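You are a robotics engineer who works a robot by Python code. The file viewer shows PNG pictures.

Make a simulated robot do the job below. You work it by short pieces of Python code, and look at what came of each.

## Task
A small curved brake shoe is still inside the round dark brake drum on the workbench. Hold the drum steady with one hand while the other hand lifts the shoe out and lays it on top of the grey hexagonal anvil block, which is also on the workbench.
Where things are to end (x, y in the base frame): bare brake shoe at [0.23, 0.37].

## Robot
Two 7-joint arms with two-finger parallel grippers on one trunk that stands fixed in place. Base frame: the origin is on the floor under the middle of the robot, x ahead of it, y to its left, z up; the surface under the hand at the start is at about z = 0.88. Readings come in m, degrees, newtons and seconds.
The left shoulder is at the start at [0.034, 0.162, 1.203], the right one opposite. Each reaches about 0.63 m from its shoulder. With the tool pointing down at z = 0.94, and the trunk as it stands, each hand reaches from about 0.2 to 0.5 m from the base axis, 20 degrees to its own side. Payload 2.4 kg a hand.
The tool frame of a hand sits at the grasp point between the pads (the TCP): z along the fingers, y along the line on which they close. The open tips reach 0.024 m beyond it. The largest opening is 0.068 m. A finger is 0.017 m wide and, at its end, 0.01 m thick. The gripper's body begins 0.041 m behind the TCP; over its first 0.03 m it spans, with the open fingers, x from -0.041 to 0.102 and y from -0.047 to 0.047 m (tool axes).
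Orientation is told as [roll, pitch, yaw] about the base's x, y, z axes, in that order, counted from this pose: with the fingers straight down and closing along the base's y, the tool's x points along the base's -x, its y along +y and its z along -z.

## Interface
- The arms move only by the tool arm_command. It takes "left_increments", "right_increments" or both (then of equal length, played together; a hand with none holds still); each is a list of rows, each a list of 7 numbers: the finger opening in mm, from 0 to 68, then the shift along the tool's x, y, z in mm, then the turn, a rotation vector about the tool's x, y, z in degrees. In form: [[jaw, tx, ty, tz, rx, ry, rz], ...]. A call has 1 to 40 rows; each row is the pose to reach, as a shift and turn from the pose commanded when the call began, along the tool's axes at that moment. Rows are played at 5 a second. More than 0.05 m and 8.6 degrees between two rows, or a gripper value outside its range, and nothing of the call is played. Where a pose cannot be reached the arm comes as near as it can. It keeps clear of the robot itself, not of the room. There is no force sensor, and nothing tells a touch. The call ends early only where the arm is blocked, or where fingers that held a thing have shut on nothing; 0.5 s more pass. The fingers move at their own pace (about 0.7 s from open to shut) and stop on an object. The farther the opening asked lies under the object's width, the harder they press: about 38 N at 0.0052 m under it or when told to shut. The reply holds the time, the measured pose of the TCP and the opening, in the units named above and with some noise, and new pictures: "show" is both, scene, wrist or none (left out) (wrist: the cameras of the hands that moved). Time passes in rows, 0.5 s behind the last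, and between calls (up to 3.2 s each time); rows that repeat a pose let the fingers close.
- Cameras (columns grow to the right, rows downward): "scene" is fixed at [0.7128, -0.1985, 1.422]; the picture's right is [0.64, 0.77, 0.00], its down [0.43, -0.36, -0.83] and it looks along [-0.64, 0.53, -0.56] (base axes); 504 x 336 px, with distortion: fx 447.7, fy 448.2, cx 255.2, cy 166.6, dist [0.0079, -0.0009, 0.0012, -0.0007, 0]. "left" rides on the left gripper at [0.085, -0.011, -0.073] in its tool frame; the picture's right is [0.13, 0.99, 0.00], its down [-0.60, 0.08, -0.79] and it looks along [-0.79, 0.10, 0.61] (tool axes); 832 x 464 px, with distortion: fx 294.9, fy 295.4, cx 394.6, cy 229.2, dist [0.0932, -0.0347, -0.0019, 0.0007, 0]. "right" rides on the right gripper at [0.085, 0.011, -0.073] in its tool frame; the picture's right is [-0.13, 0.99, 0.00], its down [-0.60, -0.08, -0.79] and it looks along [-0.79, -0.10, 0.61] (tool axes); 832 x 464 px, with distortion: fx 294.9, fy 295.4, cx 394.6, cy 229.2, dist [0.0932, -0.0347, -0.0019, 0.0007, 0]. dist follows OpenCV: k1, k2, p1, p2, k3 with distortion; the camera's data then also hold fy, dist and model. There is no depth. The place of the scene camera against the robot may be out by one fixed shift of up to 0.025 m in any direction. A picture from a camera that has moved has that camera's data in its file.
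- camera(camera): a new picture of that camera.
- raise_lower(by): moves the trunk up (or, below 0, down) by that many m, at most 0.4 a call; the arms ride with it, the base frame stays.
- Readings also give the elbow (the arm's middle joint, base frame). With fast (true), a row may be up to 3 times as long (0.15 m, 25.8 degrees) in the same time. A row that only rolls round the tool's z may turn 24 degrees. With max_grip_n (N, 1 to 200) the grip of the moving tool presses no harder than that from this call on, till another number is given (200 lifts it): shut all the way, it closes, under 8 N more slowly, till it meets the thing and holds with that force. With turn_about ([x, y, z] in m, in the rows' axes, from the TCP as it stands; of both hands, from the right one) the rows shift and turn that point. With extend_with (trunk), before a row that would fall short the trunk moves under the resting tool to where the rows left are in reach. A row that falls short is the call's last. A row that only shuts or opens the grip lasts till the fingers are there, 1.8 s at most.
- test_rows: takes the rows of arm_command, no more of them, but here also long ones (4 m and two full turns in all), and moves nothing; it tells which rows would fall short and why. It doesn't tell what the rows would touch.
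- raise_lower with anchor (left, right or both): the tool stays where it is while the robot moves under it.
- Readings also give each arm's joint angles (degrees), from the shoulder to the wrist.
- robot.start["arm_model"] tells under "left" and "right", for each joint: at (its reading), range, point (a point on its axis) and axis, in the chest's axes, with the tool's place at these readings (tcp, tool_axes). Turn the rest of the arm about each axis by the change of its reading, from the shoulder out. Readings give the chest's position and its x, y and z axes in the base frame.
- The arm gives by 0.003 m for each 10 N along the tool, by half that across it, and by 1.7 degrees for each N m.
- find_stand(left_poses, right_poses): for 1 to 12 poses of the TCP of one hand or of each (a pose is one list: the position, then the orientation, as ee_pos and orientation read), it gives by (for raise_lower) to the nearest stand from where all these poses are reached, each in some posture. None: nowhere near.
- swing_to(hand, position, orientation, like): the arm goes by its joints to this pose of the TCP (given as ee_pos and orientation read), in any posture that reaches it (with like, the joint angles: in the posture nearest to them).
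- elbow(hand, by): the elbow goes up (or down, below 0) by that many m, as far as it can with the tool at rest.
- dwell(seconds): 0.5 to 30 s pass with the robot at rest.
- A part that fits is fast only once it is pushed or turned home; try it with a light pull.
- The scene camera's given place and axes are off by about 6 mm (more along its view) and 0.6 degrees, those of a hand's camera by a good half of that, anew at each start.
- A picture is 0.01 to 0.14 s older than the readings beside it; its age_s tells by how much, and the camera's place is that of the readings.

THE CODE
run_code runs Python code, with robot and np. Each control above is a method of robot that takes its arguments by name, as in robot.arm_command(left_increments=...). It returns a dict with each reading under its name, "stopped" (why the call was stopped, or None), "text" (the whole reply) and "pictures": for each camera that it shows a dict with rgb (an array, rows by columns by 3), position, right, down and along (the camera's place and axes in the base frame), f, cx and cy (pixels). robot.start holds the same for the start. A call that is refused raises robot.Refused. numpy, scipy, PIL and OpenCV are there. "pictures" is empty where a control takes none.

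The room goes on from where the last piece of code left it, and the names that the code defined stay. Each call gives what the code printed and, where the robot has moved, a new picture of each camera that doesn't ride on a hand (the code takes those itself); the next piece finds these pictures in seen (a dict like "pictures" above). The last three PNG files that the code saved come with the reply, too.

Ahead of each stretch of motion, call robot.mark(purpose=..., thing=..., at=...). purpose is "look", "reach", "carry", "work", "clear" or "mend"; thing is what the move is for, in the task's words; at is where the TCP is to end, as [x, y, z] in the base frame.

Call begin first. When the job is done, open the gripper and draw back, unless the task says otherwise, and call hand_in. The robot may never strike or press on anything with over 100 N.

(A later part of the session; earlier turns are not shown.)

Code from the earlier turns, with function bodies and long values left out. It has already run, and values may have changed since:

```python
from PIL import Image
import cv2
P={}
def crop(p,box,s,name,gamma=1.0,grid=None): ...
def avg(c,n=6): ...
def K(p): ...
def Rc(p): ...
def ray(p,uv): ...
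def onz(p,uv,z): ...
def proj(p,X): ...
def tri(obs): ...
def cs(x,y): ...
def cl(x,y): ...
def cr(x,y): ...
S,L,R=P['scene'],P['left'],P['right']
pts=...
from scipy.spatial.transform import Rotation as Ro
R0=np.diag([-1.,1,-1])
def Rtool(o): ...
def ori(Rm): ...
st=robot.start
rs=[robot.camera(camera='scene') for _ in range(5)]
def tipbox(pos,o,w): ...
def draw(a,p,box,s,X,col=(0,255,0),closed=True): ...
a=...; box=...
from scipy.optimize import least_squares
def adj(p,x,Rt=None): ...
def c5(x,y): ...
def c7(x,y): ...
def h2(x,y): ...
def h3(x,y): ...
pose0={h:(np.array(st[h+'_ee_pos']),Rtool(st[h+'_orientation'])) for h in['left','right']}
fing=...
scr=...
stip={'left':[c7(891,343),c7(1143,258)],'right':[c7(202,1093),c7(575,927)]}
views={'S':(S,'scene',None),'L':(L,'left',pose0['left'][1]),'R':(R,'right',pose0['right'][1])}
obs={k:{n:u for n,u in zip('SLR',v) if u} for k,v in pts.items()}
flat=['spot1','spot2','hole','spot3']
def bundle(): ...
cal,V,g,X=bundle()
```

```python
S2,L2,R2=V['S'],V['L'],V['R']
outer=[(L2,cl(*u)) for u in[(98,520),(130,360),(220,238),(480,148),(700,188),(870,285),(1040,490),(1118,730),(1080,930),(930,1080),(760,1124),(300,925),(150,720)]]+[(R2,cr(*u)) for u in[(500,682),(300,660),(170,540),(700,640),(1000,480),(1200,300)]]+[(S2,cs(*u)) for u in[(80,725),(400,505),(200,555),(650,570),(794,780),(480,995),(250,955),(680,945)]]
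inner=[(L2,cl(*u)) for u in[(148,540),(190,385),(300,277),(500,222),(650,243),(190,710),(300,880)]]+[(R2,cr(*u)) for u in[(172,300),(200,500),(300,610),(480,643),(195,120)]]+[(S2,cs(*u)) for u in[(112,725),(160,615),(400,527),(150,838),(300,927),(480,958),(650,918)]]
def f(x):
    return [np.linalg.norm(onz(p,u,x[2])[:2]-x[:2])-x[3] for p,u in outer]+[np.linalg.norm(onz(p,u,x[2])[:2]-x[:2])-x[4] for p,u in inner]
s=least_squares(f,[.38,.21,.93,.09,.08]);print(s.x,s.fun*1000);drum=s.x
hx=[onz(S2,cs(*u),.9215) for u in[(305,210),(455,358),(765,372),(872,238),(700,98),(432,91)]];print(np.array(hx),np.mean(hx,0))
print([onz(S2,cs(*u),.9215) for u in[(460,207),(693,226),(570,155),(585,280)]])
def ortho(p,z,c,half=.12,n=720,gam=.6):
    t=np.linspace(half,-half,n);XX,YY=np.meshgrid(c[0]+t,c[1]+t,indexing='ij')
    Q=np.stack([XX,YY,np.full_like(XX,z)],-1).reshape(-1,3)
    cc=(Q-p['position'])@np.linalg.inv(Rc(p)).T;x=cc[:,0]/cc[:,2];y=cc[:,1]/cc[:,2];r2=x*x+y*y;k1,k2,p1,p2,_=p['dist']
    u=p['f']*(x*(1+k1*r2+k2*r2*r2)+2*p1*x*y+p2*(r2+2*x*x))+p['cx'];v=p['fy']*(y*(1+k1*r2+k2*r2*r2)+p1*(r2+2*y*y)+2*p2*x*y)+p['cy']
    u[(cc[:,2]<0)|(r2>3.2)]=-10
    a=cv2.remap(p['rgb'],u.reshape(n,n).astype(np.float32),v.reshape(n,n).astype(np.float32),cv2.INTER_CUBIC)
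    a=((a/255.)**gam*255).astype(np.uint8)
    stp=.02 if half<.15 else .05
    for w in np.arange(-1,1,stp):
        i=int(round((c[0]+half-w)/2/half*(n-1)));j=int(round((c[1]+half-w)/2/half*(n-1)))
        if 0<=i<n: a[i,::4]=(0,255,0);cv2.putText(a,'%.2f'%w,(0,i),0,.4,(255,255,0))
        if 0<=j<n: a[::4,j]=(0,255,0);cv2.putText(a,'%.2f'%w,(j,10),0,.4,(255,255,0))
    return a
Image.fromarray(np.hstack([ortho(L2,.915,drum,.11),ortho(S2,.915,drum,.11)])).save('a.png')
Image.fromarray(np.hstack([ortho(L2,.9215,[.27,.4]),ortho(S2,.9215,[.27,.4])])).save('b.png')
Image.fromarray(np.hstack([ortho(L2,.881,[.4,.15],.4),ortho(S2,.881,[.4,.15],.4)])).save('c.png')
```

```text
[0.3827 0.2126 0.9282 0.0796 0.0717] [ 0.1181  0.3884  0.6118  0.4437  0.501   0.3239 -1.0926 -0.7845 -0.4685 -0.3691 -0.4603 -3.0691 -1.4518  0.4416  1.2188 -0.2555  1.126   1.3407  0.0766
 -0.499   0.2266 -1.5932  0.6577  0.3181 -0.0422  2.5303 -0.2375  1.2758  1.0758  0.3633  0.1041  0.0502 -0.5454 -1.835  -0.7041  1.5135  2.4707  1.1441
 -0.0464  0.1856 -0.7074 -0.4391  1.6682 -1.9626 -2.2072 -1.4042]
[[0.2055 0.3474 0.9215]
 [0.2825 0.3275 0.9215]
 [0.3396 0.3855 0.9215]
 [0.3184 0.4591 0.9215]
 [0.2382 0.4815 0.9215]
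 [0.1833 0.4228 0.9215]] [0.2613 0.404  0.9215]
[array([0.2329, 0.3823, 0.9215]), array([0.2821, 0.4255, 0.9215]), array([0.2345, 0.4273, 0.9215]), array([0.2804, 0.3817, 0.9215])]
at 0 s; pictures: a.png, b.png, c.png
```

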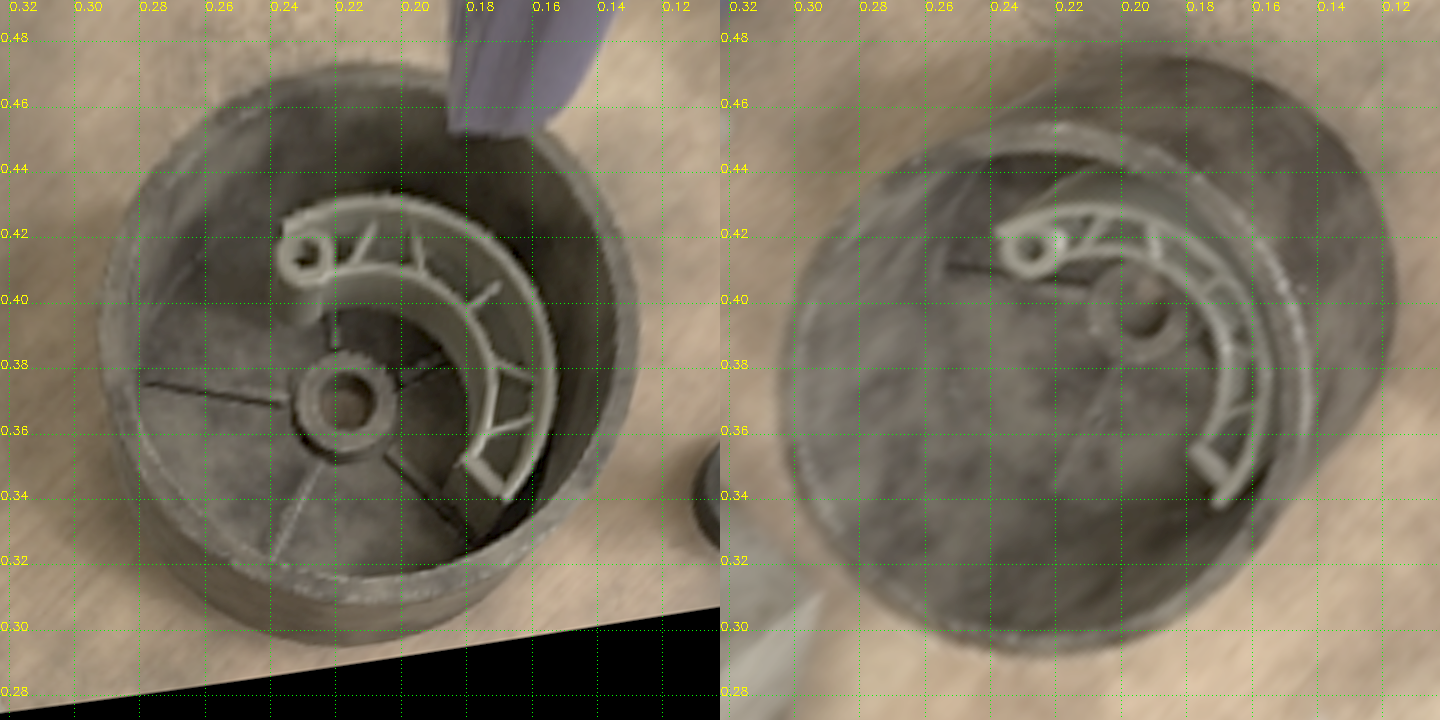

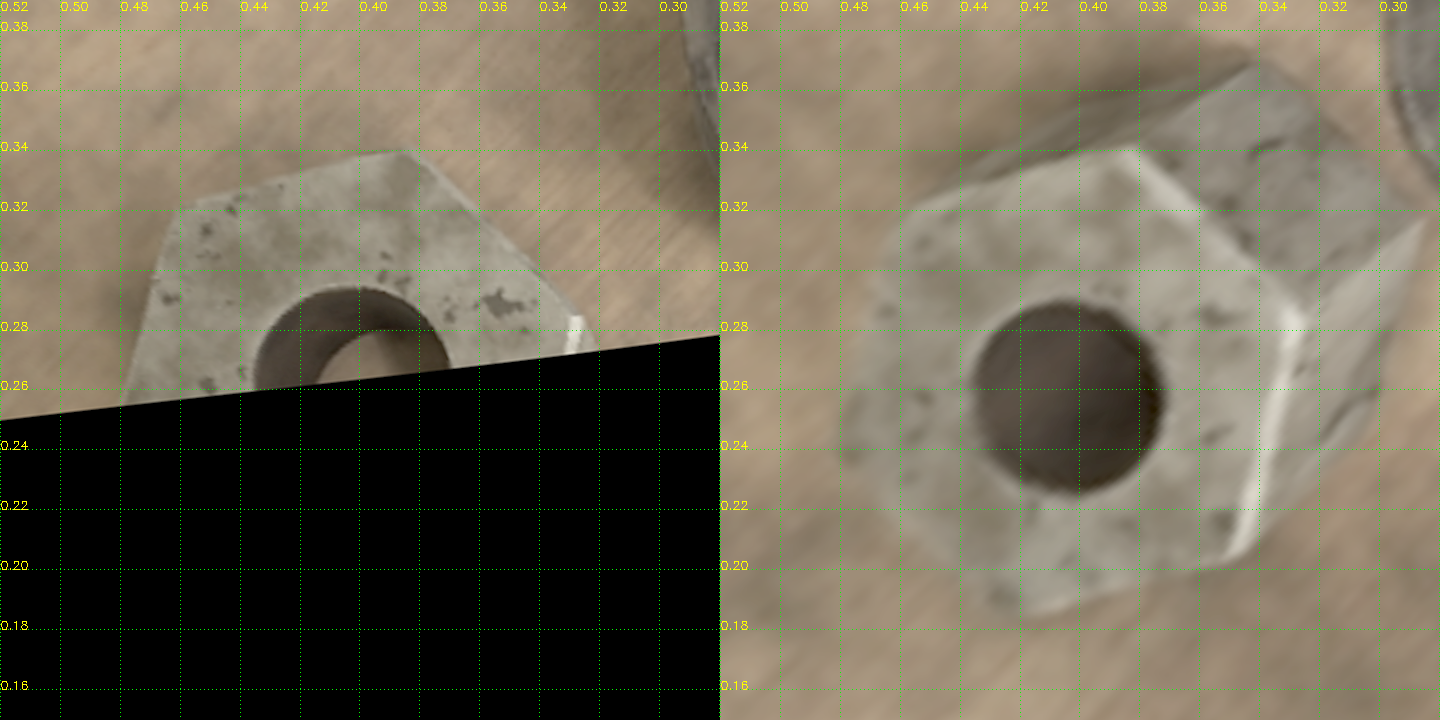

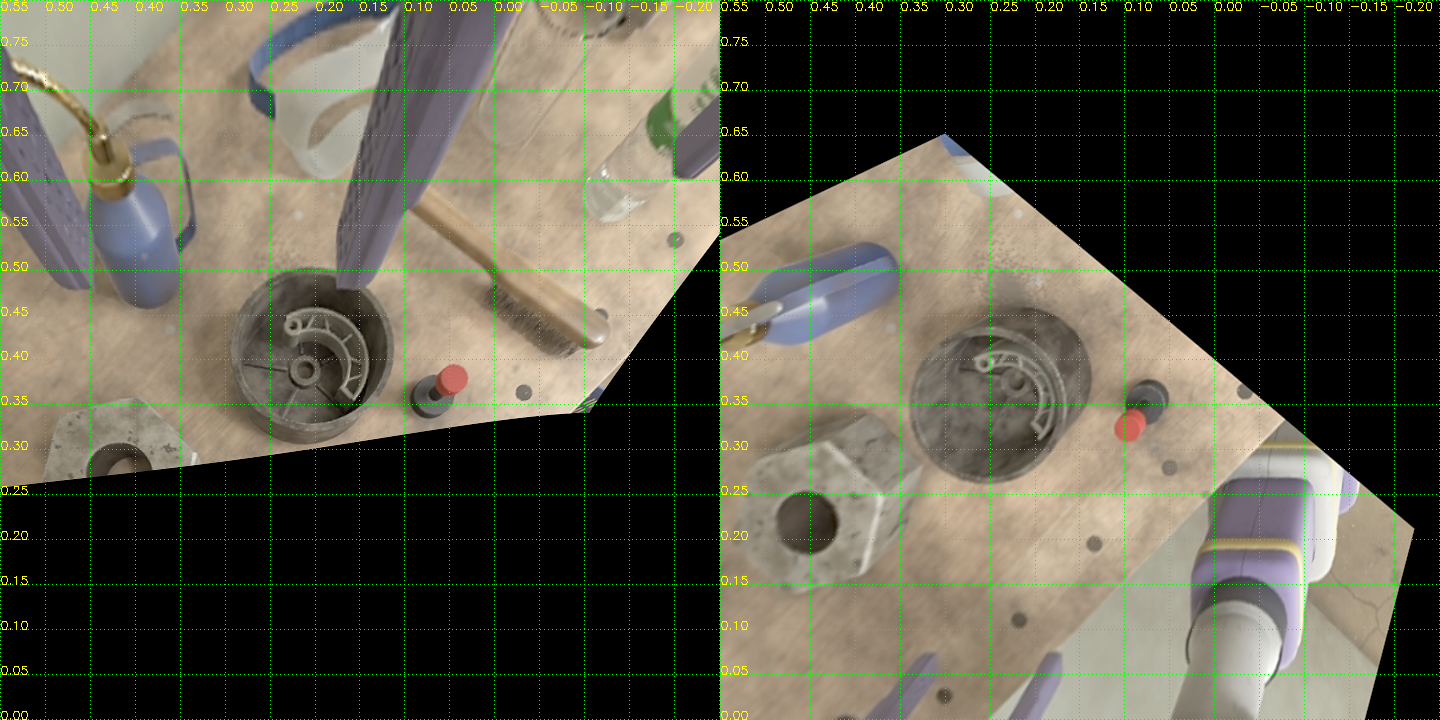

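```python
def circ(Q):
    Q=np.array(Q)[:,:2];s=least_squares(lambda x:np.linalg.norm(Q-x[:2],axis=1)-x[2],[*Q.mean(0),.05]);return s.x,np.abs(s.fun).max()
so=[onz(L2,cl(*u),.9163) for u in[(308,362),(268,450),(254,540),(280,660),(350,780),(450,875),(560,932),(680,955),(795,935)]]
si=[onz(L2,cl(*u),.912) for u in[(408,490),(398,570),(420,660),(480,748),(560,805),(650,832),(700,835)]]
print(circ(so),circ(si))
print(circ([onz(R2,cr(*u),.9163) for u in[(275,10),(254,200),(275,330),(370,438),(500,468),(640,440),(775,378)]]))
def u(a): return np.array([np.cos(np.radians(a)),np.sin(np.radians(a)),0])
def Rlean(yaw,lean): return Rtool([0,lean,yaw])
cmd={h:[pose0[h][0].copy(),pose0[h][1].copy(),68.] for h in pose0}
def rows(h,path):
    p0,Rm,_=cmd[h]
    return [[float(j),*map(float,Rm.T@(p-p0)*1000),*map(float,Ro.from_matrix(Rm.T@Q).as_rotvec(degrees=True))] for p,Q,j in path]
def rgrip(th,lean,z=.930):
    return np.array([drum[0],drum[1],z])+.0752*u(th)-.005*u(th-90),Rlean(th-270,lean)
pr,Rr=rgrip(155,40);print(pr,Rr,ori(Rr))
pl=np.array([.4105,.181,.918]);Rl=Rlean(48,0)
print(robot.test_rows(right_increments=rows('right',[(pr+[0,0,.06],Rr,40),(pr,Rr,40)])))
print(robot.test_rows(right_increments=rows('right',[(pr+[0,0,.06],Rr,40)]+[(pr,Rr,40)]*6),
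 left_increments=rows('left',[tuple(cmd['left']),tuple(cmd['left']),(pl+[0,0,.2],Rl,40),(pl,Rl,40),(pl+[0,0,.2],Rl,40),(np.array([.22,.36,1.12]),Rlean(-34,0),40),(np.array([.22,.36,.95]),Rlean(-34,0),40)])))
print(onz(S2,(255,128),.881),onz(S2,(437,245),.881))
```

```text
(array([0.3773, 0.2078, 0.0552]), np.float64(0.00043725288285929864)) (array([0.3745, 0.2094, 0.0362]), np.float64(0.00028576182624034246))
(array([0.3755, 0.2098, 0.0568]), np.float64(0.0007869644921223717))
[0.3124 0.2399 0.93  ] [[ 0.3237  0.9063  0.2717]
 [ 0.6943 -0.4226  0.5826]
 [ 0.6428  0.     -0.766 ]] [   0.   40. -115.]
{'stopped': None, 'text': 'every row is in reach', 'every row is in reach': '', 'pictures': {}}
{'stopped': None, 'text': 'left hand would fall short: row 4, 5, 6 (row 4: joint 1, 2 at its end (1 is at the shoulder); short by 0.068 m and 0.0 degrees; another posture of the arm reaches the last pose; with extend_with the robot looks for a place from which the rows are in reach)', 'left hand would fall short': 'row 4, 5, 6 (row 4: joint 1, 2 at its end (1 is at the shoulder); short by 0.068 m and 0.0 degrees; another posture of the arm reaches the last pose; with extend_with the robot looks for a place from which the rows are in reach)', 'pictures': {}}
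[-0.0038  0.4103  0.881 ] [0.4991 0.387  0.881 ]
at 0 s; pictures: scene
```

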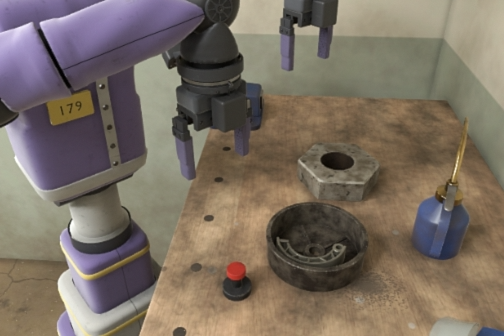

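```python
AM=st['arm_model'];CH=[np.array(st['chest position']),np.array(st['chest axes']).T]
def fk(h,q,ch=None):
    ch=ch or CH;m=AM[h];Rm=np.eye(3);t=np.zeros(3);Pn=[]
    for i in range(7):
        p=np.array(m['point'][i]);a=np.array(m['axis'][i]);a=a/np.linalg.norm(a)
        Pn.append(Rm@p+t)
        D=Ro.from_rotvec(a*np.radians(q[i]-m['at'][i])).as_matrix()
        t=t+Rm@(p-D@p);Rm=Rm@D
    return ch[0]+ch[1]@(Rm@np.array(m['tcp'])+t),ch[1]@Rm@np.array(m['tool_axes']).T,ch[0]+np.array(Pn)@ch[1].T
def ik(h,p,Rm,q0,ez=None):
    rg=np.array(AM[h]['range'])
    def f(q):
        a,b,J=fk(h,q);r=np.r_[(a-p)*1000,Ro.from_matrix(Rm.T@b).as_rotvec(degrees=True)*3,(q-q0)*.003]
        return np.r_[r,(J[3][2]-ez)*100] if ez else r
    s=least_squares(f,np.clip(q0,rg[:,0]+.1,rg[:,1]-.1),bounds=(rg[:,0],rg[:,1]));return s.x,np.linalg.norm(s.fun[:6])
for h in AM: print(fk(h,AM[h]['at']))
for nm,(p,Rm) in{'pick':(pl,Rl),'up':(pl+[0,0,.1],Rl),'mid':(np.array([.34,.3,1.1]),Rlean(10,0)),'place':(np.array([.22,.36,.95]),Rlean(-34,0))}.items():
  for ez in[1.14,1.18,1.22,1.26,1.3]:
    for q0 in(AM['left']['at'],[90,40,-70,70,90,-80,40]):
        q,e=ik('left',p,Rm,np.array(q0,float),ez);print(nm,ez,q.round(0),round(e,1),fk('left',q)[2][3])
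for ez in[1.04,1.08,1.12,1.16]:
    q,e=ik('right',pr,Rr,np.array([70,0,-60,50,-60,60,10.]),ez);print(ez,q.round(0),round(e,1),fk('right',q)[2][[3,5]].ravel())
```

```text
(array([0.2629, 0.2843, 1.1824]), array([[-1.0001,  0.    ,  0.003 ],
       [-0.    ,  1.    ,  0.0015],
       [-0.003 ,  0.0015, -1.    ]]), array([[0.0337, 0.1018, 1.2016],
       [0.0337, 0.1629, 1.2016],
       [0.0339, 0.2263, 1.2352],
       [0.0593, 0.3705, 1.3206],
       [0.1311, 0.3562, 1.339 ],
       [0.2624, 0.2841, 1.3484],
       [0.2626, 0.2842, 1.2934]]))
(array([0.3443, 0.0517, 1.1369]), array([[-1.0001, -0.0007,  0.0032],
       [-0.0007,  1.    ,  0.0011],
       [-0.0032,  0.0011, -0.9999]]), array([[ 0.0337, -0.1004,  1.2016],
       [ 0.0337, -0.1616,  1.2017],
       [ 0.1042, -0.1662,  1.2143],
       [ 0.2693, -0.151 ,  1.2492],
       [ 0.3102, -0.0908,  1.2687],
       [ 0.3438,  0.0515,  1.3028],
       [ 0.344 ,  0.0516,  1.2478]]))
pick 1.14 [-66. 147.  30.  91. 112. -38.  88.] 34.1 [0.236  0.2823 1.2541]
pick 1.14 [ 75.  39. -89.  76.  79. -77.  86.] 0.0 [0.2266 0.2928 1.14  ]
pick 1.18 [-66. 147.  30.  91. 112. -38.  88.] 34.1 [0.236  0.2823 1.2541]
pick 1.18 [  90.   36. -115.   76.   94.  -64.   87.] 0.0 [0.2394 0.2858 1.18  ]
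pick 1.22 [-66. 147.  30.  91. 112. -38.  88.] 34.1 [0.236  0.2823 1.2541]
pick 1.22 [ 103.   28. -141.   76.  115.  -49.   82.] 0.0 [0.2531 0.2599 1.2199]
pick 1.26 [-66. 147.  30.  91. 112. -38.  88.] 34.1 [0.236  0.2823 1.2541]
pick 1.26 [ 106.   25. -147.   76.  122.  -46.   80.] 0.3 [0.256  0.2506 1.2286]
pick 1.3 [-66. 147.  30.  91. 112. -38.  88.] 34.1 [0.236  0.2823 1.2541]
pick 1.3 [ 106.   25. -147.   76.  122.  -46.   80.] 0.7 [0.2559 0.2509 1.229 ]
up 1.14 [-66. 143.  52.  84. 111. -68.  86.] 0.3 [0.2305 0.2889 1.2589]
up 1.14 [  72.   39.  -60.   84.   71. -104.   86.] 0.0 [0.2249 0.2953 1.14  ]
up 1.18 [-66. 143.  52.  84. 111. -68.  86.] 0.2 [0.2306 0.2888 1.2589]
up 1.18 [ 86.  43. -83.  84.  84. -92.  89.] 0.0 [0.2262 0.3055 1.18  ]
up 1.22 [-66. 144.  52.  84. 111. -68.  86.] 0.1 [0.2307 0.2887 1.259 ]
up 1.22 [ 101.   42. -106.   84.   97.  -80.   89.] 0.0 [0.2282 0.3033 1.22  ]
up 1.26 [-66. 144.  51.  84. 111. -67.  85.] 0.0 [0.2309 0.2879 1.26  ]
up 1.26 [ 114.   36. -129.   84.  111.  -67.   85.] 0.0 [0.2308 0.2879 1.26  ]
up 1.3 [-61. 147.  43.  84. 118. -63.  83.] 0.4 [0.2317 0.2783 1.275 ]
up 1.3 [ 123.   28. -147.   84.  127.  -57.   79.] 0.1 [0.2335 0.262  1.2917]
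mid 1.14 [-66. 110.  79.  98.  98. -97.  38.] 0.4 [0.134  0.3792 1.2341]
mid 1.14 [  71.   65.  -46.   98.   84. -115.   38.] 0.5 [0.1499 0.3718 1.1745]
mid 1.18 [-66. 110.  79.  98.  98. -97.  38.] 0.2 [0.1342 0.3791 1.2342]
mid 1.18 [  74.   66.  -50.   98.   85. -113.   38.] 0.0 [0.1484 0.3733 1.18  ]
mid 1.22 [-66. 110.  79.  98.  98. -97.  38.] 0.1 [0.1344 0.379  1.2343]
mid 1.22 [ 103.   70.  -87.   98.   95. -101.   38.] 0.0 [0.1373 0.3793 1.22  ]
mid 1.26 [-48. 113.  56.  98. 104. -90.  36.] 0.0 [0.1307 0.3752 1.2601]
mid 1.26 [ 132.   67. -124.   98.  104.  -90.   36.] 0.0 [0.1307 0.3752 1.2599]
mid 1.3 [-31. 121.  30.  98. 114. -78.  32.] 0.0 [0.1288 0.3609 1.3   ]
mid 1.3 [ 147.   60. -147.   98.  113.  -80.   33.] 0.1 [0.1288 0.3638 1.2937]
place 1.14 [ 138.  110. -145.  117.   72.  -86.  -19.] 0.0 [0.0014 0.3933 1.1401]
place 1.14 [ 138.  110. -145.  117.   72.  -86.  -19.] 0.0 [0.0014 0.3933 1.1401]
place 1.18 [ 108.  102. -124.  117.   78.  -74.  -16.] 0.0 [0.0111 0.4015 1.1802]
place 1.18 [ 109.  102. -124.  117.   78.  -75.  -16.] 0.0 [0.0111 0.4015 1.1801]
place 1.22 [ 46. 100. -71. 117.  84. -63. -14.] 0.0 [0.0282 0.4028 1.2202]
place 1.22 [ 47. 100. -71. 117.  84. -63. -14.] 0.0 [0.028  0.4028 1.2199]
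place 1.26 [  3. 108. -37. 117.  91. -49. -13.] 0.0 [0.0542 0.3954 1.26  ]
place 1.26 [  3. 108. -37. 117.  91. -49. -13.] 0.0 [0.0541 0.3955 1.2599]
place 1.3 [-18. 121. -29. 117. 102. -32. -16.] 0.0 [0.0957 0.3736 1.3   ]
place 1.3 [-18. 121. -29. 117. 102. -32. -16.] 0.0 [0.0956 0.3737 1.2999]
1.04 [  43.  -19.  -67.   68. -154.   60.    6.] 0.0 [ 0.1809 -0.061   1.0401  0.2673  0.1432  1.0571]
1.08 [  60.  -15.  -88.   68. -139.   50.   25.] 0.0 [ 0.2215 -0.0732  1.08    0.2673  0.1432  1.0571]
1.12 [  73.  -17. -105.   68. -129.   40.   38.] 0.0 [ 0.2399 -0.0683  1.12    0.2673  0.1432  1.0571]
1.16 [  86.  -22. -120.   68. -121.   29.   52.] 0.0 [ 0.2441 -0.0525  1.16    0.2673  0.1432  1.0571]
at 0 s; pictures: none, as the robot has not moved
```

```python
from math import comb
def seg(a,b,r,n=7): return np.c_[np.linspace(a,b,n),np.full(n,r)]
def body(h,p,Rm,w,el=None):
    s=-1 if h=='left' else 1;T=lambda v:p+Rm@np.array(v);w=w/1000
    B={'f':np.vstack([seg(T([0,k*(w/2+.005),.018]),T([0,k*(w/2+.008),-.06]),.011) for k in(-1,1)]),
       'b':seg(T([0,0,-.07]),T([0,0,-.166]),.046),'c':seg(T([.088,s*.011,-.078]),T([.04,0,-.13]),.03)}
    if el is not None: B['fa']=seg(T([0,0,-.166]),el,.048,12);B['ua']=seg(el,np.array([.034,-s*.162,1.203]),.05)
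    return B
def clr(A,B):
    return min((round(float((np.linalg.norm(a[:,None,:3]-b[None,:,:3],axis=2)-a[:,None,3]-b[None,:,3]).min()),3),i,j) for i,a in A.items() for j,b in B.items())
def ease(n,a=.3):
    t=np.linspace(0,1,2001);v=np.minimum(1,np.minimum(t,1-t)/a);v=np.sin(v*np.pi/2)**1.5;s=np.cumsum(v);s/=s[-1];return np.interp(np.arange(1,n+1)/n,t,s)
def bez(C,Ra,Rb,j0,j1,n,rot=(0,1),a=.3):
    C=np.array(C,float);m=len(C)-1;t=np.linspace(0,1,400)
    B=sum(comb(m,i)*(t**i*(1-t)**(m-i))[:,None]*C[i] for i in range(m+1))
    l=np.r_[0,np.cumsum(np.linalg.norm(np.diff(B,axis=0),axis=1))+1e-12];l/=l[-1];rv=Ro.from_matrix(Rb@Ra.T).as_rotvec();out=[]
    for s in ease(n,a):
        k=np.clip((s-rot[0])/(rot[1]-rot[0]),0,1)
        if rot!=(0,1): k=.5*k+.5*k*k*(3-2*k)
        out.append((np.array([np.interp(s,l,B[:,i]) for i in range(3)]),Ro.from_rotvec(rv*k).as_matrix()@Ra,j0+(j1-j0)*s))
    return out
hov=pr+[0,0,.05]-.012*u(65)
pathR=bez([cmd['right'][0],hov+[0,0,.07]-.04*u(65),hov],cmd['right'][1],Rr,68,36,22)
BL=body('left',*cmd['left'],np.array(st['left_elbow']));q=np.array(AM['right']['at'])
for p,Rm,w in pathR:
    q,e=ik('right',p,Rm,q);el=fk('right',q)[2][3];print(p,q.round(0),round(e,1),el,clr(body('right',p,Rm,w,el),BL))
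print(robot.test_rows(right_increments=rows('right',pathR+[(pr,Rr,36)]))['text'])
BR=body('right',pr,Rr,8,np.array([.24,-.068,1.12]))
q1,_=ik('left',pl+[0,0,.12],Rl,np.array([100,42,-106,84,97,-80,89.]),1.225);q0=np.array(AM['left']['at'])
for t in np.linspace(0,1,11):
    p,Rm,J=fk('left',q0+(q1-q0)*t);print(p,ori(Rm).round(0),J[3],clr(body('left',p,Rm,68,J[3]),BR))
for ez in(1.18,1.2,1.22):
    q,_=ik('left',pl,Rl,q1,ez);print(clr(body('left',pl,Rl,34,fk('left',q)[2][3]),BR))
```

```text
[0.3499 0.0543 1.1362] [ 103.    3.  -79.   76.  -83.  103. -105.] 0.0 [ 0.2691 -0.1463  1.249 ] (0.138, 'c', 'f')
[0.3488 0.0568 1.1347] [ 103.    2.  -79.   76.  -82.  102. -103.] 0.0 [ 0.2693 -0.1455  1.2477] (0.134, 'c', 'f')
[0.3466 0.0619 1.1315] [ 103.    2.  -79.   76.  -82.  102. -100.] 0.0 [ 0.2697 -0.144   1.2451] (0.126, 'c', 'f')
[0.3434 0.0695 1.1266] [102.   2. -79.  76. -82. 100. -95.] 0.0 [ 0.2703 -0.1421  1.2411] (0.115, 'c', 'f')
[0.3394 0.0793 1.1202] [100.   1. -79.  76. -82.  98. -88.] 0.0 [ 0.2709 -0.14    1.2357] (0.1, 'c', 'f')
[0.3349 0.0906 1.1127] [ 99.   1. -79.  77. -82.  95. -81.] 0.0 [ 0.2716 -0.138   1.2292] (0.084, 'c', 'f')
[0.3303 0.1025 1.1045] [ 97.   0. -79.  78. -83.  91. -73.] 0.0 [ 0.2721 -0.1364  1.2221] (0.068, 'c', 'f')
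[0.326  0.1143 1.0962] [ 95.  -0. -79.  79. -84.  88. -65.] 0.0 [ 0.2725 -0.1349  1.2147] (0.053, 'c', 'f')
[0.3218 0.126  1.0876] [ 93.  -1. -80.  81. -85.  84. -57.] 0.0 [ 0.2726 -0.1334  1.207 ] (0.039, 'c', 'f')
[0.318  0.1376 1.0787] [ 92.  -1. -80.  82. -88.  80. -49.] 0.0 [ 0.2725 -0.1318  1.1992] (0.026, 'c', 'f')
[0.3144 0.1491 1.0695] [ 90.  -1. -81.  84. -90.  76. -40.] 0.0 [ 0.272  -0.1298  1.1911] (0.015, 'c', 'f')
[0.3113 0.1604 1.06  ] [ 88.  -2. -82.  85. -94.  73. -32.] 0.0 [ 0.2711 -0.1273  1.1828] (0.006, 'c', 'f')
[0.3085 0.1715 1.0501] [ 86.  -3. -83.  86. -98.  69. -23.] 0.0 [ 0.2698 -0.124   1.1741] (-0.001, 'c', 'f')
[0.3063 0.1823 1.0399] [  84.   -4.  -84.   86. -103.   66.  -13.] 0.0 [ 0.2678 -0.12    1.1649] (-0.003, 'c', 'f')
[0.3046 0.1929 1.0291] [  81.   -5.  -85.   86. -108.   63.   -4.] 0.0 [ 0.2652 -0.1152  1.155 ] (0.001, 'c', 'f')
[0.3037 0.2029 1.0179] [  79.   -6.  -86.   86. -114.   61.    5.] 0.0 [ 0.2615 -0.1096  1.1443] (0.009, 'c', 'f')
[0.3037 0.2118 1.0068] [  76.   -8.  -87.   85. -120.   60.   14.] 0.0 [ 0.257  -0.1036  1.1333] (0.017, 'c', 'f')
[0.3044 0.219  0.9967] [  73.   -9.  -87.   84. -126.   59.   21.] 0.0 [ 0.2522 -0.0982  1.1234] (0.026, 'c', 'f')
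[0.3055 0.2241 0.9887] [  71.  -10.  -88.   83. -130.   58.   26.] 0.0 [ 0.248  -0.0938  1.1156] (0.032, 'c', 'f')
[0.3066 0.2272 0.9833] [  70.  -11.  -88.   82. -133.   58.   30.] 0.0 [ 0.2449 -0.0909  1.1105] (0.037, 'c', 'f')
[0.3072 0.2287 0.9806] [  69.  -11.  -88.   81. -134.   57.   31.] 0.0 [ 0.2433 -0.0895  1.108 ] (0.04, 'c', 'f')
[0.3073 0.229  0.98  ] [  69.  -11.  -88.   81. -134.   57.   32.] 0.0 [ 0.243  -0.0892  1.1075] (0.04, 'c', 'f')
every row is in reach
[0.2629 0.2843 1.1824] [ 0. -0.  0.] [0.0593 0.3705 1.3206] (0.082, 'f', 'c')
[0.2641 0.3108 1.1644] [-7. -1. 13.] [0.0451 0.3862 1.2905] (0.077, 'f', 'c')
[0.269  0.3246 1.1387] [-14.   2.  24.] [0.0415 0.3968 1.2575] (0.06, 'f', 'c')
[0.2795 0.3245 1.1096] [-19.   6.  31.] [0.0486 0.4019 1.2255] (0.034, 'f', 'c')
[0.2952 0.3115 1.0815] [-21.  11.  36.] [0.0657 0.4014 1.1979] (0.002, 'f', 'c')
[0.3143 0.2882 1.0578] [-22.  16.  39.] [0.0906 0.3955 1.1777] (-0.026, 'f', 'c')
[0.3344 0.2588 1.0404] [-20.  19.  41.] [0.1206 0.3846 1.167 ] (-0.007, 'b', 'c')
[0.3536 0.2287 1.0295] [-16.  19.  42.] [0.1523 0.3693 1.1669] (-0.025, 'f', 'c')
[0.3718 0.203  1.025 ] [-10.  16.  44.] [0.1825 0.3504 1.1774] (-0.023, 'f', 'c')
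[0.3902 0.1862 1.0271] [-5. 10. 46.] [0.2081 0.3285 1.1973] (0.004, 'f', 'c')
[0.4105 0.181  1.038 ] [-0. -0. 48.] [0.2267 0.3045 1.225 ] (0.026, 'f', 'c')
(-0.001, 'fa', 'c')
(0.008, 'fa', 'c')
(0.015, 'fa', 'c')
at 0 s; pictures: scene
```

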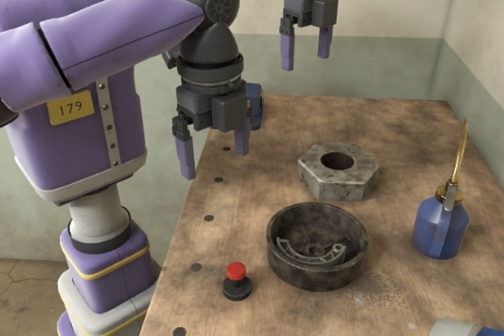

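```python
def rgrip(th,lean,z=.929):
    return np.array([drum[0],drum[1],z])+.0752*u(th)-.005*u(th-90),Rlean(th-90,-lean)
for th in(145,155,165):
  for lean in(30,38):
    pr,Rr=rgrip(th,lean);hov=pr+[0,0,.05]-.012*u(th-90)
    pathR=bez([cmd['right'][0],hov+[0,0,.06]-.04*u(th-90),hov],cmd['right'][1],Rr,68,36,16)
    q=np.array(AM['right']['at']);cs_=[]
    for p,Rm,w in pathR+[(pr,Rr,36)]:
        q,e=ik('right',p,Rm,q);el=fk('right',q)[2][3];cs_.append(clr(body('right',p,Rm,w,el),BL))
    print(th,lean,q.round(0),el,min(cs_),robot.test_rows(right_increments=rows('right',pathR+[(pr,Rr,36)]))['text'])
    BR=body('right',pr,Rr,8,el)
    for dz in(.12,.17,.2):
        q1,_=ik('left',pl+[0,0,dz],Rl,np.array([100,42,-106,84,97,-80,89.]),1.225+(dz-.12)*.4);cs_=[]
        for t in np.linspace(0,1,21):
            p,Rm,J=fk('left',q0+(q1-q0)*t);cs_.append(clr(body('left',p,Rm,68,J[3]),BR))
        print('   swing',dz,q1.round(0),min(cs_))
    q=q1;cs_=[]
    for dz in np.linspace(.2,0,9):
        q,_=ik('left',pl+[0,0,dz],Rl,q);cs_.append(clr(body('left',pl+[0,0,dz],Rl,34,fk('left',q)[2][3]),BR))
    print('   down',q.round(0),fk('left',q)[2][3],min(cs_))
```

```text
145 30 [  64.  -23.  -90.   58. -135.   58. -148.] [ 0.2171 -0.044   1.0995] (0.021, 'fa', 'f') right hand would fall short: row 17 (row 17: joint 2 at its end (1 is at the shoulder); short by 0.026 m and 0.0 degrees; no clear posture reaches the last pose from here; it does with the tool turned by [14.0, 1.0, 5.0] degrees about the base axes; with extend_with the robot looks for a place from which the rows are in reach)
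   swing 0.12 [ 102.   42. -103.   84.   97.  -84.   89.] (-0.019, 'f', 'b')
   swing 0.17 [ 107.   42. -100.   82.  100.  -91.   88.] (-0.001, 'f', 'b')
   swing 0.2 [111.  41. -98.  80. 102. -96.  87.] (0.01, 'f', 'b')
   down [  86.   38. -106.   76.   89.  -68.   87.] [0.2351 0.2898 1.1669] (-0.005, 'fa', 'fa')
145 38 [  71.  -23. -102.   60. -134.   47. -134.] [ 0.2256 -0.0445  1.1157] (0.036, 'b', 'f') every row is in reach
   swing 0.12 [ 102.   42. -103.   84.   97.  -84.   89.] (-0.01, 'f', 'b')
   swing 0.17 [ 107.   42. -100.   82.  100.  -91.   88.] (0.011, 'f', 'b')
   swing 0.2 [111.  41. -98.  80. 102. -96.  87.] (0.024, 'f', 'b')
   down [  86.   38. -106.   76.   89.  -68.   87.] [0.2351 0.2898 1.1669] (0.017, 'fa', 'fa')
155 30 [  74.  -23. -102.   58. -115.   49. -155.] [ 0.2313 -0.0457  1.1281] (0.04, 'b', 'f') every row is in reach
   swing 0.12 [ 102.   42. -103.   84.   97.  -84.   89.] (-0.011, 'f', 'b')
   swing 0.17 [ 107.   42. -100.   82.  100.  -91.   88.] (0.007, 'f', 'b')
   swing 0.2 [111.  41. -98.  80. 102. -96.  87.] (0.018, 'f', 'b')
   down [  86.   38. -106.   76.   89.  -68.   87.] [0.2351 0.2898 1.1669] (0.002, 'fa', 'fa')
155 38 [  74.  -18. -105.   67. -126.   41. -144.] [ 0.239  -0.0637  1.123 ] (0.052, 'b', 'f') every row is in reach
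   swing 0.12 [ 102.   42. -103.   84.   97.  -84.   89.] (-0.003, 'f', 'b')
   swing 0.17 [ 107.   42. -100.   82.  100.  -91.   88.] (0.018, 'f', 'b')
   swing 0.2 [111.  41. -98.  80. 102. -96.  87.] (0.032, 'f', 'b')
   down [  86.   38. -106.   76.   89.  -68.   87.] [0.2351 0.2898 1.1669] (0.018, 'c', 'fa')
165 30 [  73.  -18.  -99.   63. -112.   49. -169.] [ 0.239  -0.0641  1.1226] (0.057, 'b', 'f') every row is in reach
   swing 0.12 [ 102.   42. -103.   84.   97.  -84.   89.] (-0.012, 'c', 'fa')
   swing 0.17 [ 107.   42. -100.   82.  100.  -91.   88.] (0.014, 'f', 'b')
   swing 0.2 [111.  41. -98.  80. 102. -96.  87.] (0.026, 'f', 'b')
   down [  86.   38. -106.   76.   89.  -68.   87.] [0.2351 0.2898 1.1669] (0.002, 'c', 'fa')
165 38 [  72.  -13. -101.   70. -118.   40. -162.] [ 0.2445 -0.0832  1.116 ] (0.068, 'b', 'f') every row is in reach
   swing 0.12 [ 102.   42. -103.   84.   97.  -84.   89.] (0.004, 'f', 'b')
   swing 0.17 [ 107.   42. -100.   82.  100.  -91.   88.] (0.025, 'f', 'b')
   swing 0.2 [111.  41. -98.  80. 102. -96.  87.] (0.038, 'f', 'b')
   down [  86.   38. -106.   76.   89.  -68.   87.] [0.2351 0.2898 1.1669] (0.003, 'c', 'fa')
at 0 s; pictures: scene
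```

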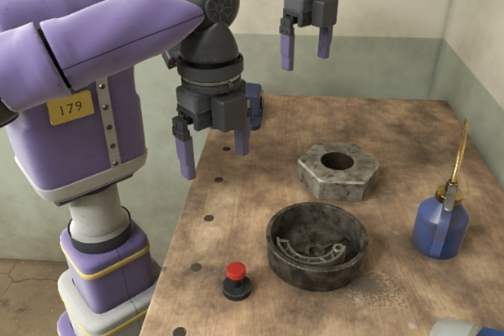

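```python
last={}
def go(h,path,show='both',**kw):
    r=robot.arm_command(**{h+'_increments':rows(h,path)},show=show,**kw)
    cmd[h]=[np.array(path[-1][0]),np.array(path[-1][1]),path[-1][2]];last.update(r);print(r['stopped'],r['text']);return r
TH=153
pr,Rr=rgrip(TH,38);hov=pr+[0,0,.045]-.012*u(TH-90)
pathR=bez([cmd['right'][0],hov+[0,0,.06]-.04*u(TH-90),hov],cmd['right'][1],Rr,68,34,14)
robot.mark(purpose='reach',thing='brake drum',at=[float(v) for v in pr])
r=go('right',pathR,show='none');print(hov,ori(Rr))
P1={c:avg(c,4) for c in['scene','left','right']}
crop(P1['scene'],(100,60,420,320),4,'a.png',.7,20)
crop(P1['left'],(120,0,480,220),4,'b.png',.6,20)
crop(P1['right'],(0,0,832,464),2,'c.png',.7,50)
```

```text
None clock: 4.1
left_ee_pos: [0.2677, 0.2858, 1.1806]
left_orientation: [0.0, 0.1, 0.0]
left_gripper_width: 0.0679
left_joint angles: [2.5, 118.1, 18.2, 113.2, 122.4, -93.3, 28.9]
left_elbow: [0.0585, 0.3704, 1.3223]
right_ee_pos: [0.3055, 0.2297, 0.9744]
right_orientation: [-0.1, -38.0, 63.0]
right_gripper_width: 0.0339
right_joint angles: [83.0, -13.6, -103.2, 81.7, -126.6, 48.7, -132.3]
right_elbow: [0.2531, -0.0823, 1.1568]
right joints allow a turn about the tool's z of: [180.0, -60.0]
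trunk travel left (down, up): [-0.416, 0.433]
chest position: [0.0182, 0.0027, 1.2041]
chest axes: [[0.9982, -0.0002, -0.0604], [0.0, 1.0, -0.0028], [0.0604, 0.0028, 0.9982]]
[0.3079 0.2316 0.974 ] [  0. -38.  63.]
at 4 s; pictures: scene, a.png, b.png, c.png
```

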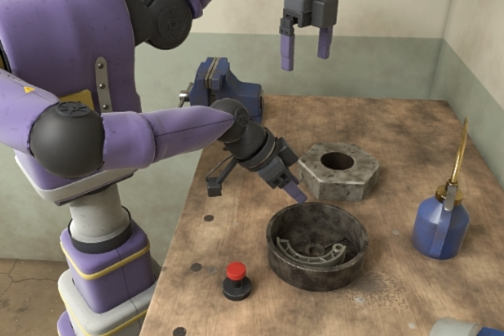

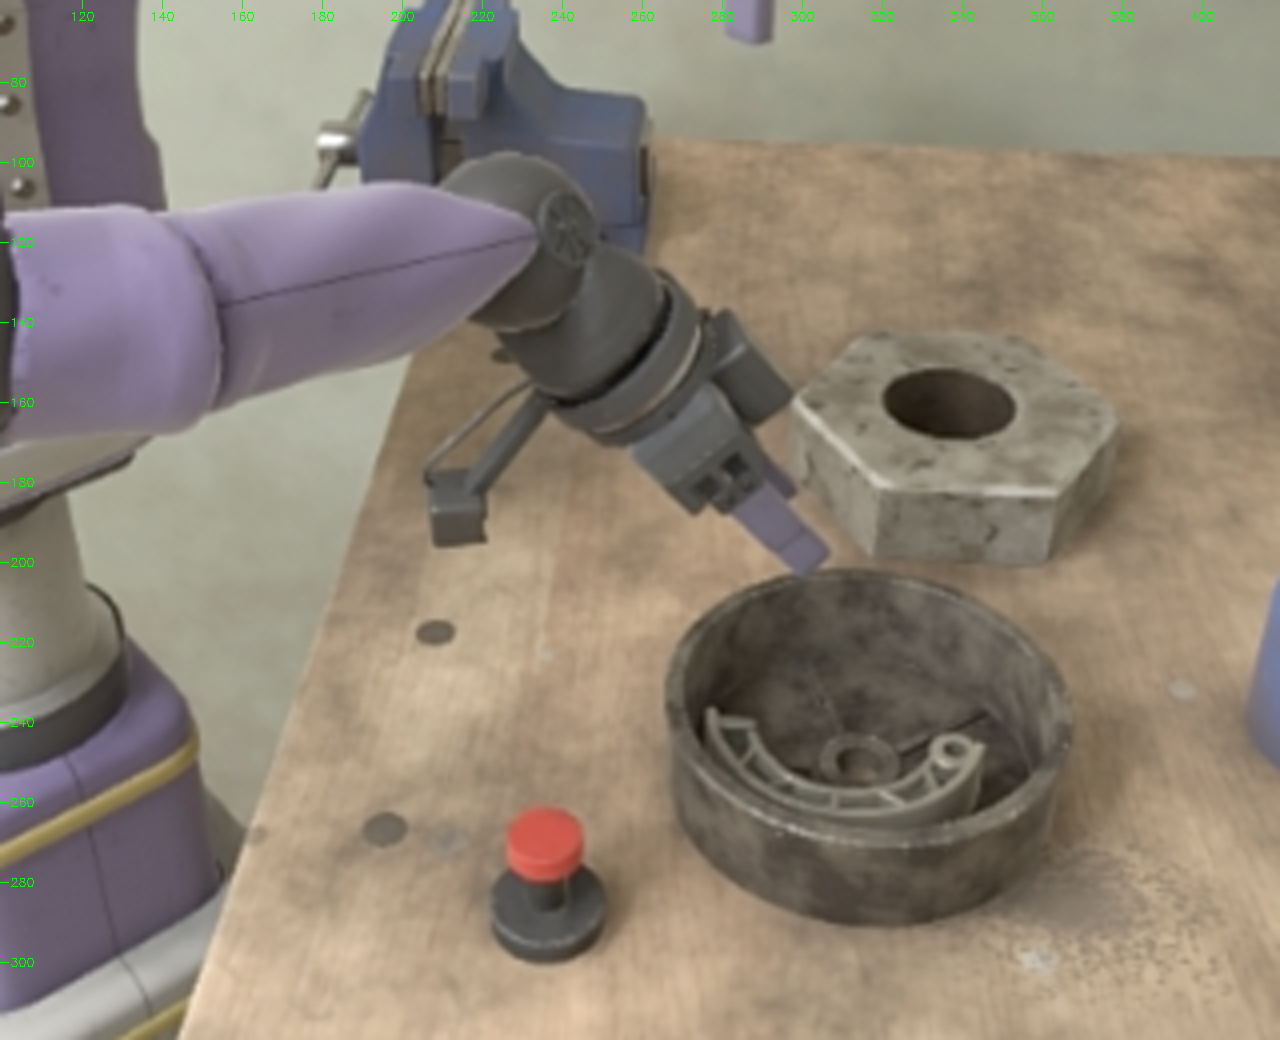

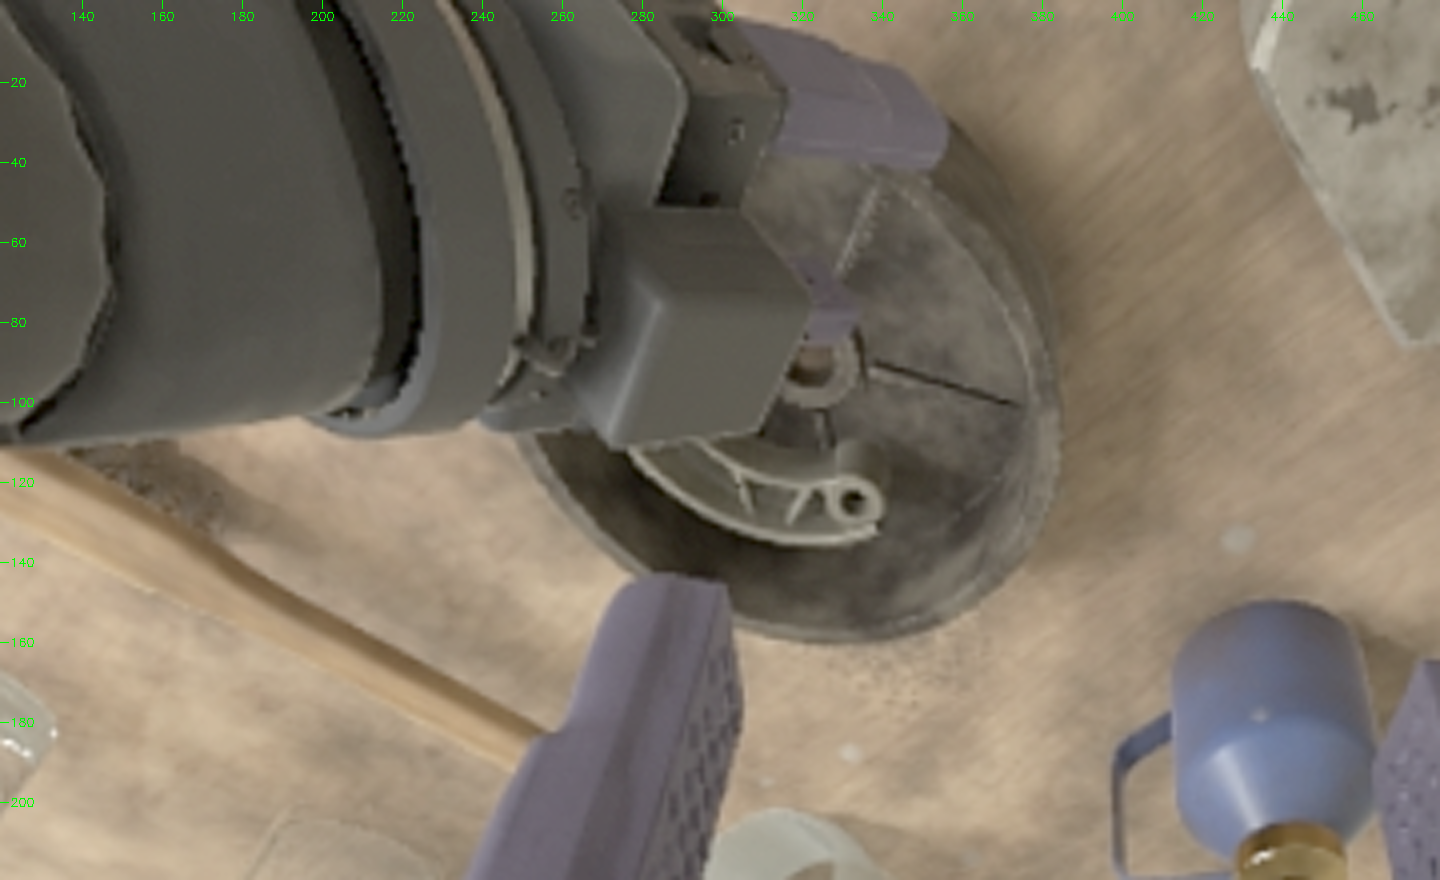

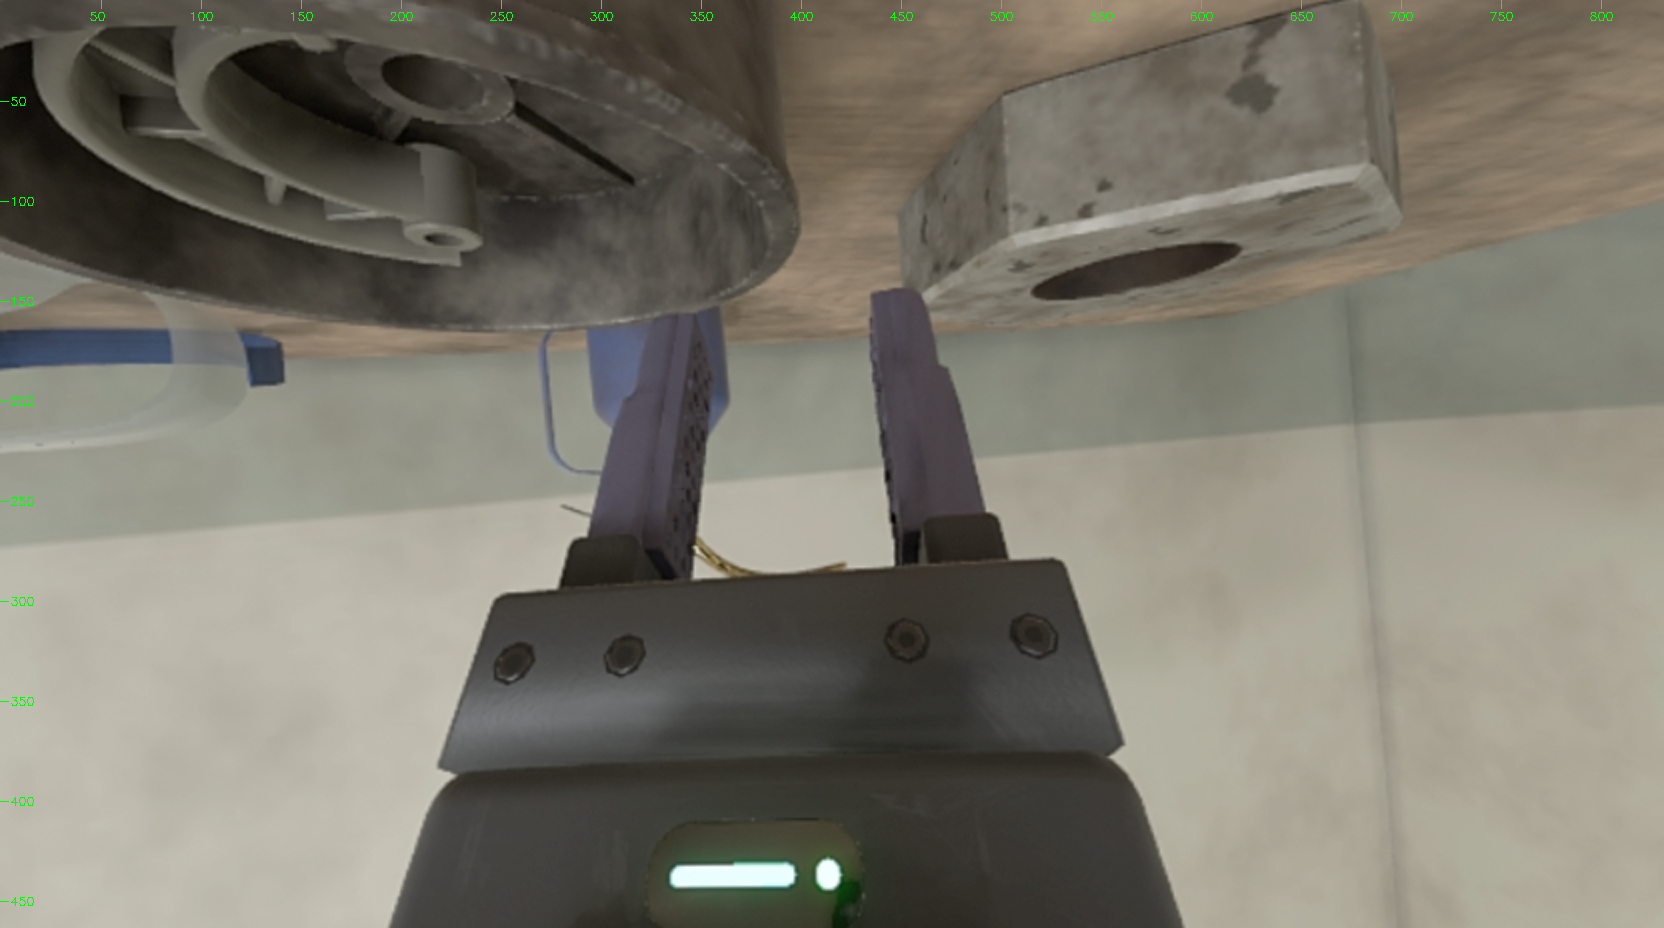

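```python
views['R1']=(P1['right'],'right',Rtool(last['right_orientation']))
Rt=views['R1'][2]
print(P1['right']['position'],Rt.T@(P1['right']['position']-last['right_ee_pos']),pose0['right'][1].T@(R['position']-pose0['right'][0]))
print([robot.camera(camera='right')['pictures']['right']['position'] for _ in range(4)])
obs['eye']['R1']=h2(442,238);obs['tipE']['R1']=h2(461,265);obs['hub']['R1']=h2(428,82)
obs['hexB']={'S':cs(455,358),'L':(120+1256/4-.5,70/4-.5),'R1':h2(1008,240)}
obs['hexC']={'S':cs(305,210),'R1':h2(1362,174)}
cal,V,g,X=bundle()
S2,L2,R2=V['S'],V['L'],V['R']
def ring(c,r,z): return np.array([[c[0],c[1],z]+r*u(a) for a in range(0,360,4)])
box=(0,0,500,200);a=crop(V['R1'],box,3,None,.6,20)
for rr,z in[(drum[3],drum[2]),(drum[4],drum[2])]:
    Q=ring(drum,rr,z);draw(a,V['R1'],box,3,np.vstack([Q[-8:],Q[:48]]),closed=False)
Image.fromarray(a).save('a.png')
crop(V['R1'],box,3,'b.png',.6,20)
```

```text
[0.2432 0.1343 0.9802] [ 0.0857  0.0121 -0.0743] [ 0.0859  0.01   -0.0733]
[array([0.2432, 0.1343, 0.9802]), array([0.2432, 0.1343, 0.9802]), array([0.2432, 0.1343, 0.9802]), array([0.2432, 0.1343, 0.9802])]
cost 17.066776516372816 157 2.3507831883670502
{'scene': array([ 0.0127,  0.0011, -0.0118, -0.0029,  0.0028,  0.0017]), 'left': array([ 0.0015,  0.0013,  0.0024, -0.0024,  0.0003, -0.006 ]), 'right': array([-0.0024,  0.0016, -0.0011, -0.0014,  0.0014,  0.004 ])} [ 0.0082  0.0351  0.0239  0.0199 -0.0507  0.0287  0.0157  0.8809  0.    ]
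eye [0.414  0.2292 0.913 ] [array([ 0.1, -0.2]), array([0.1, 0.1]), array([-0.7, -0.1]), array([0.2, 0. ])]
tipE [0.4217 0.2376 0.9166] [array([-0.2, -0.7]), array([1.1, 0. ]), array([ 0.3, -0. ]), array([-0.7, -0.1])]
rib3in [0.3998 0.1793 0.9111] [array([0.3, 0.1]), array([-0.3, -0.2]), array([0.2, 0. ])]
rib4in [0.41   0.1928 0.91  ] [array([-0. ,  0.2]), array([-0.2, -0.6]), array([0.3, 0.4])]
rib2in [0.3839 0.171  0.9123] [array([ 0.8, -0.5]), array([0.1, 0. ]), array([-0.5, -0.2])]
tipA [0.3379 0.1687 0.9164] [array([-0.9,  0. ]), array([0.2, 0.2])]
endAin [0.3532 0.1808 0.9117] [array([ 0.2, -0. ]), array([-0.1, -0.1])]
hub [0.3813 0.2122 0.8916] [array([-0.3,  0.4]), array([-0.1,  0.1]), array([0.1, 0. ])]
red [0.3557 0.0725 0.9247] [array([-0.2,  0.2]), array([-0. ,  1.6]), array([-0. , -0.6])]
spot1 [0.4328 0.3615 0.8808] [array([-0.2, -0.1]), array([0.3, 0.2]), array([-0.1, -0. ])]
spot2 [0.5612 0.2185 0.8807] [array([-0.3, -0.2]), array([-0.2,  0.1]), array([0.3, 0.5])]
hole [ 0.3623 -0.0328  0.8808] [array([-0.1,  0.1]), array([-0.3, -0. ]), array([0.5, 0. ])]
hexA [0.3379 0.3859 0.9208] [array([-0.4,  0.2]), array([0.1, 0.2])]
spot3 [0.4867 0.1968 0.8811] [array([0.5, 0.4]), array([-0.1, -0.8])]
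hexB [0.2832 0.3274 0.9226] [array([0.5, 0.1]), array([-0.1, -0.5]), array([-0.2,  0.1])]
hexC [0.2048 0.3466 0.9244] [array([-0.2, -0.8]), array([-0.1, -0.1])]
at 4 s; pictures: a.png, b.png
```

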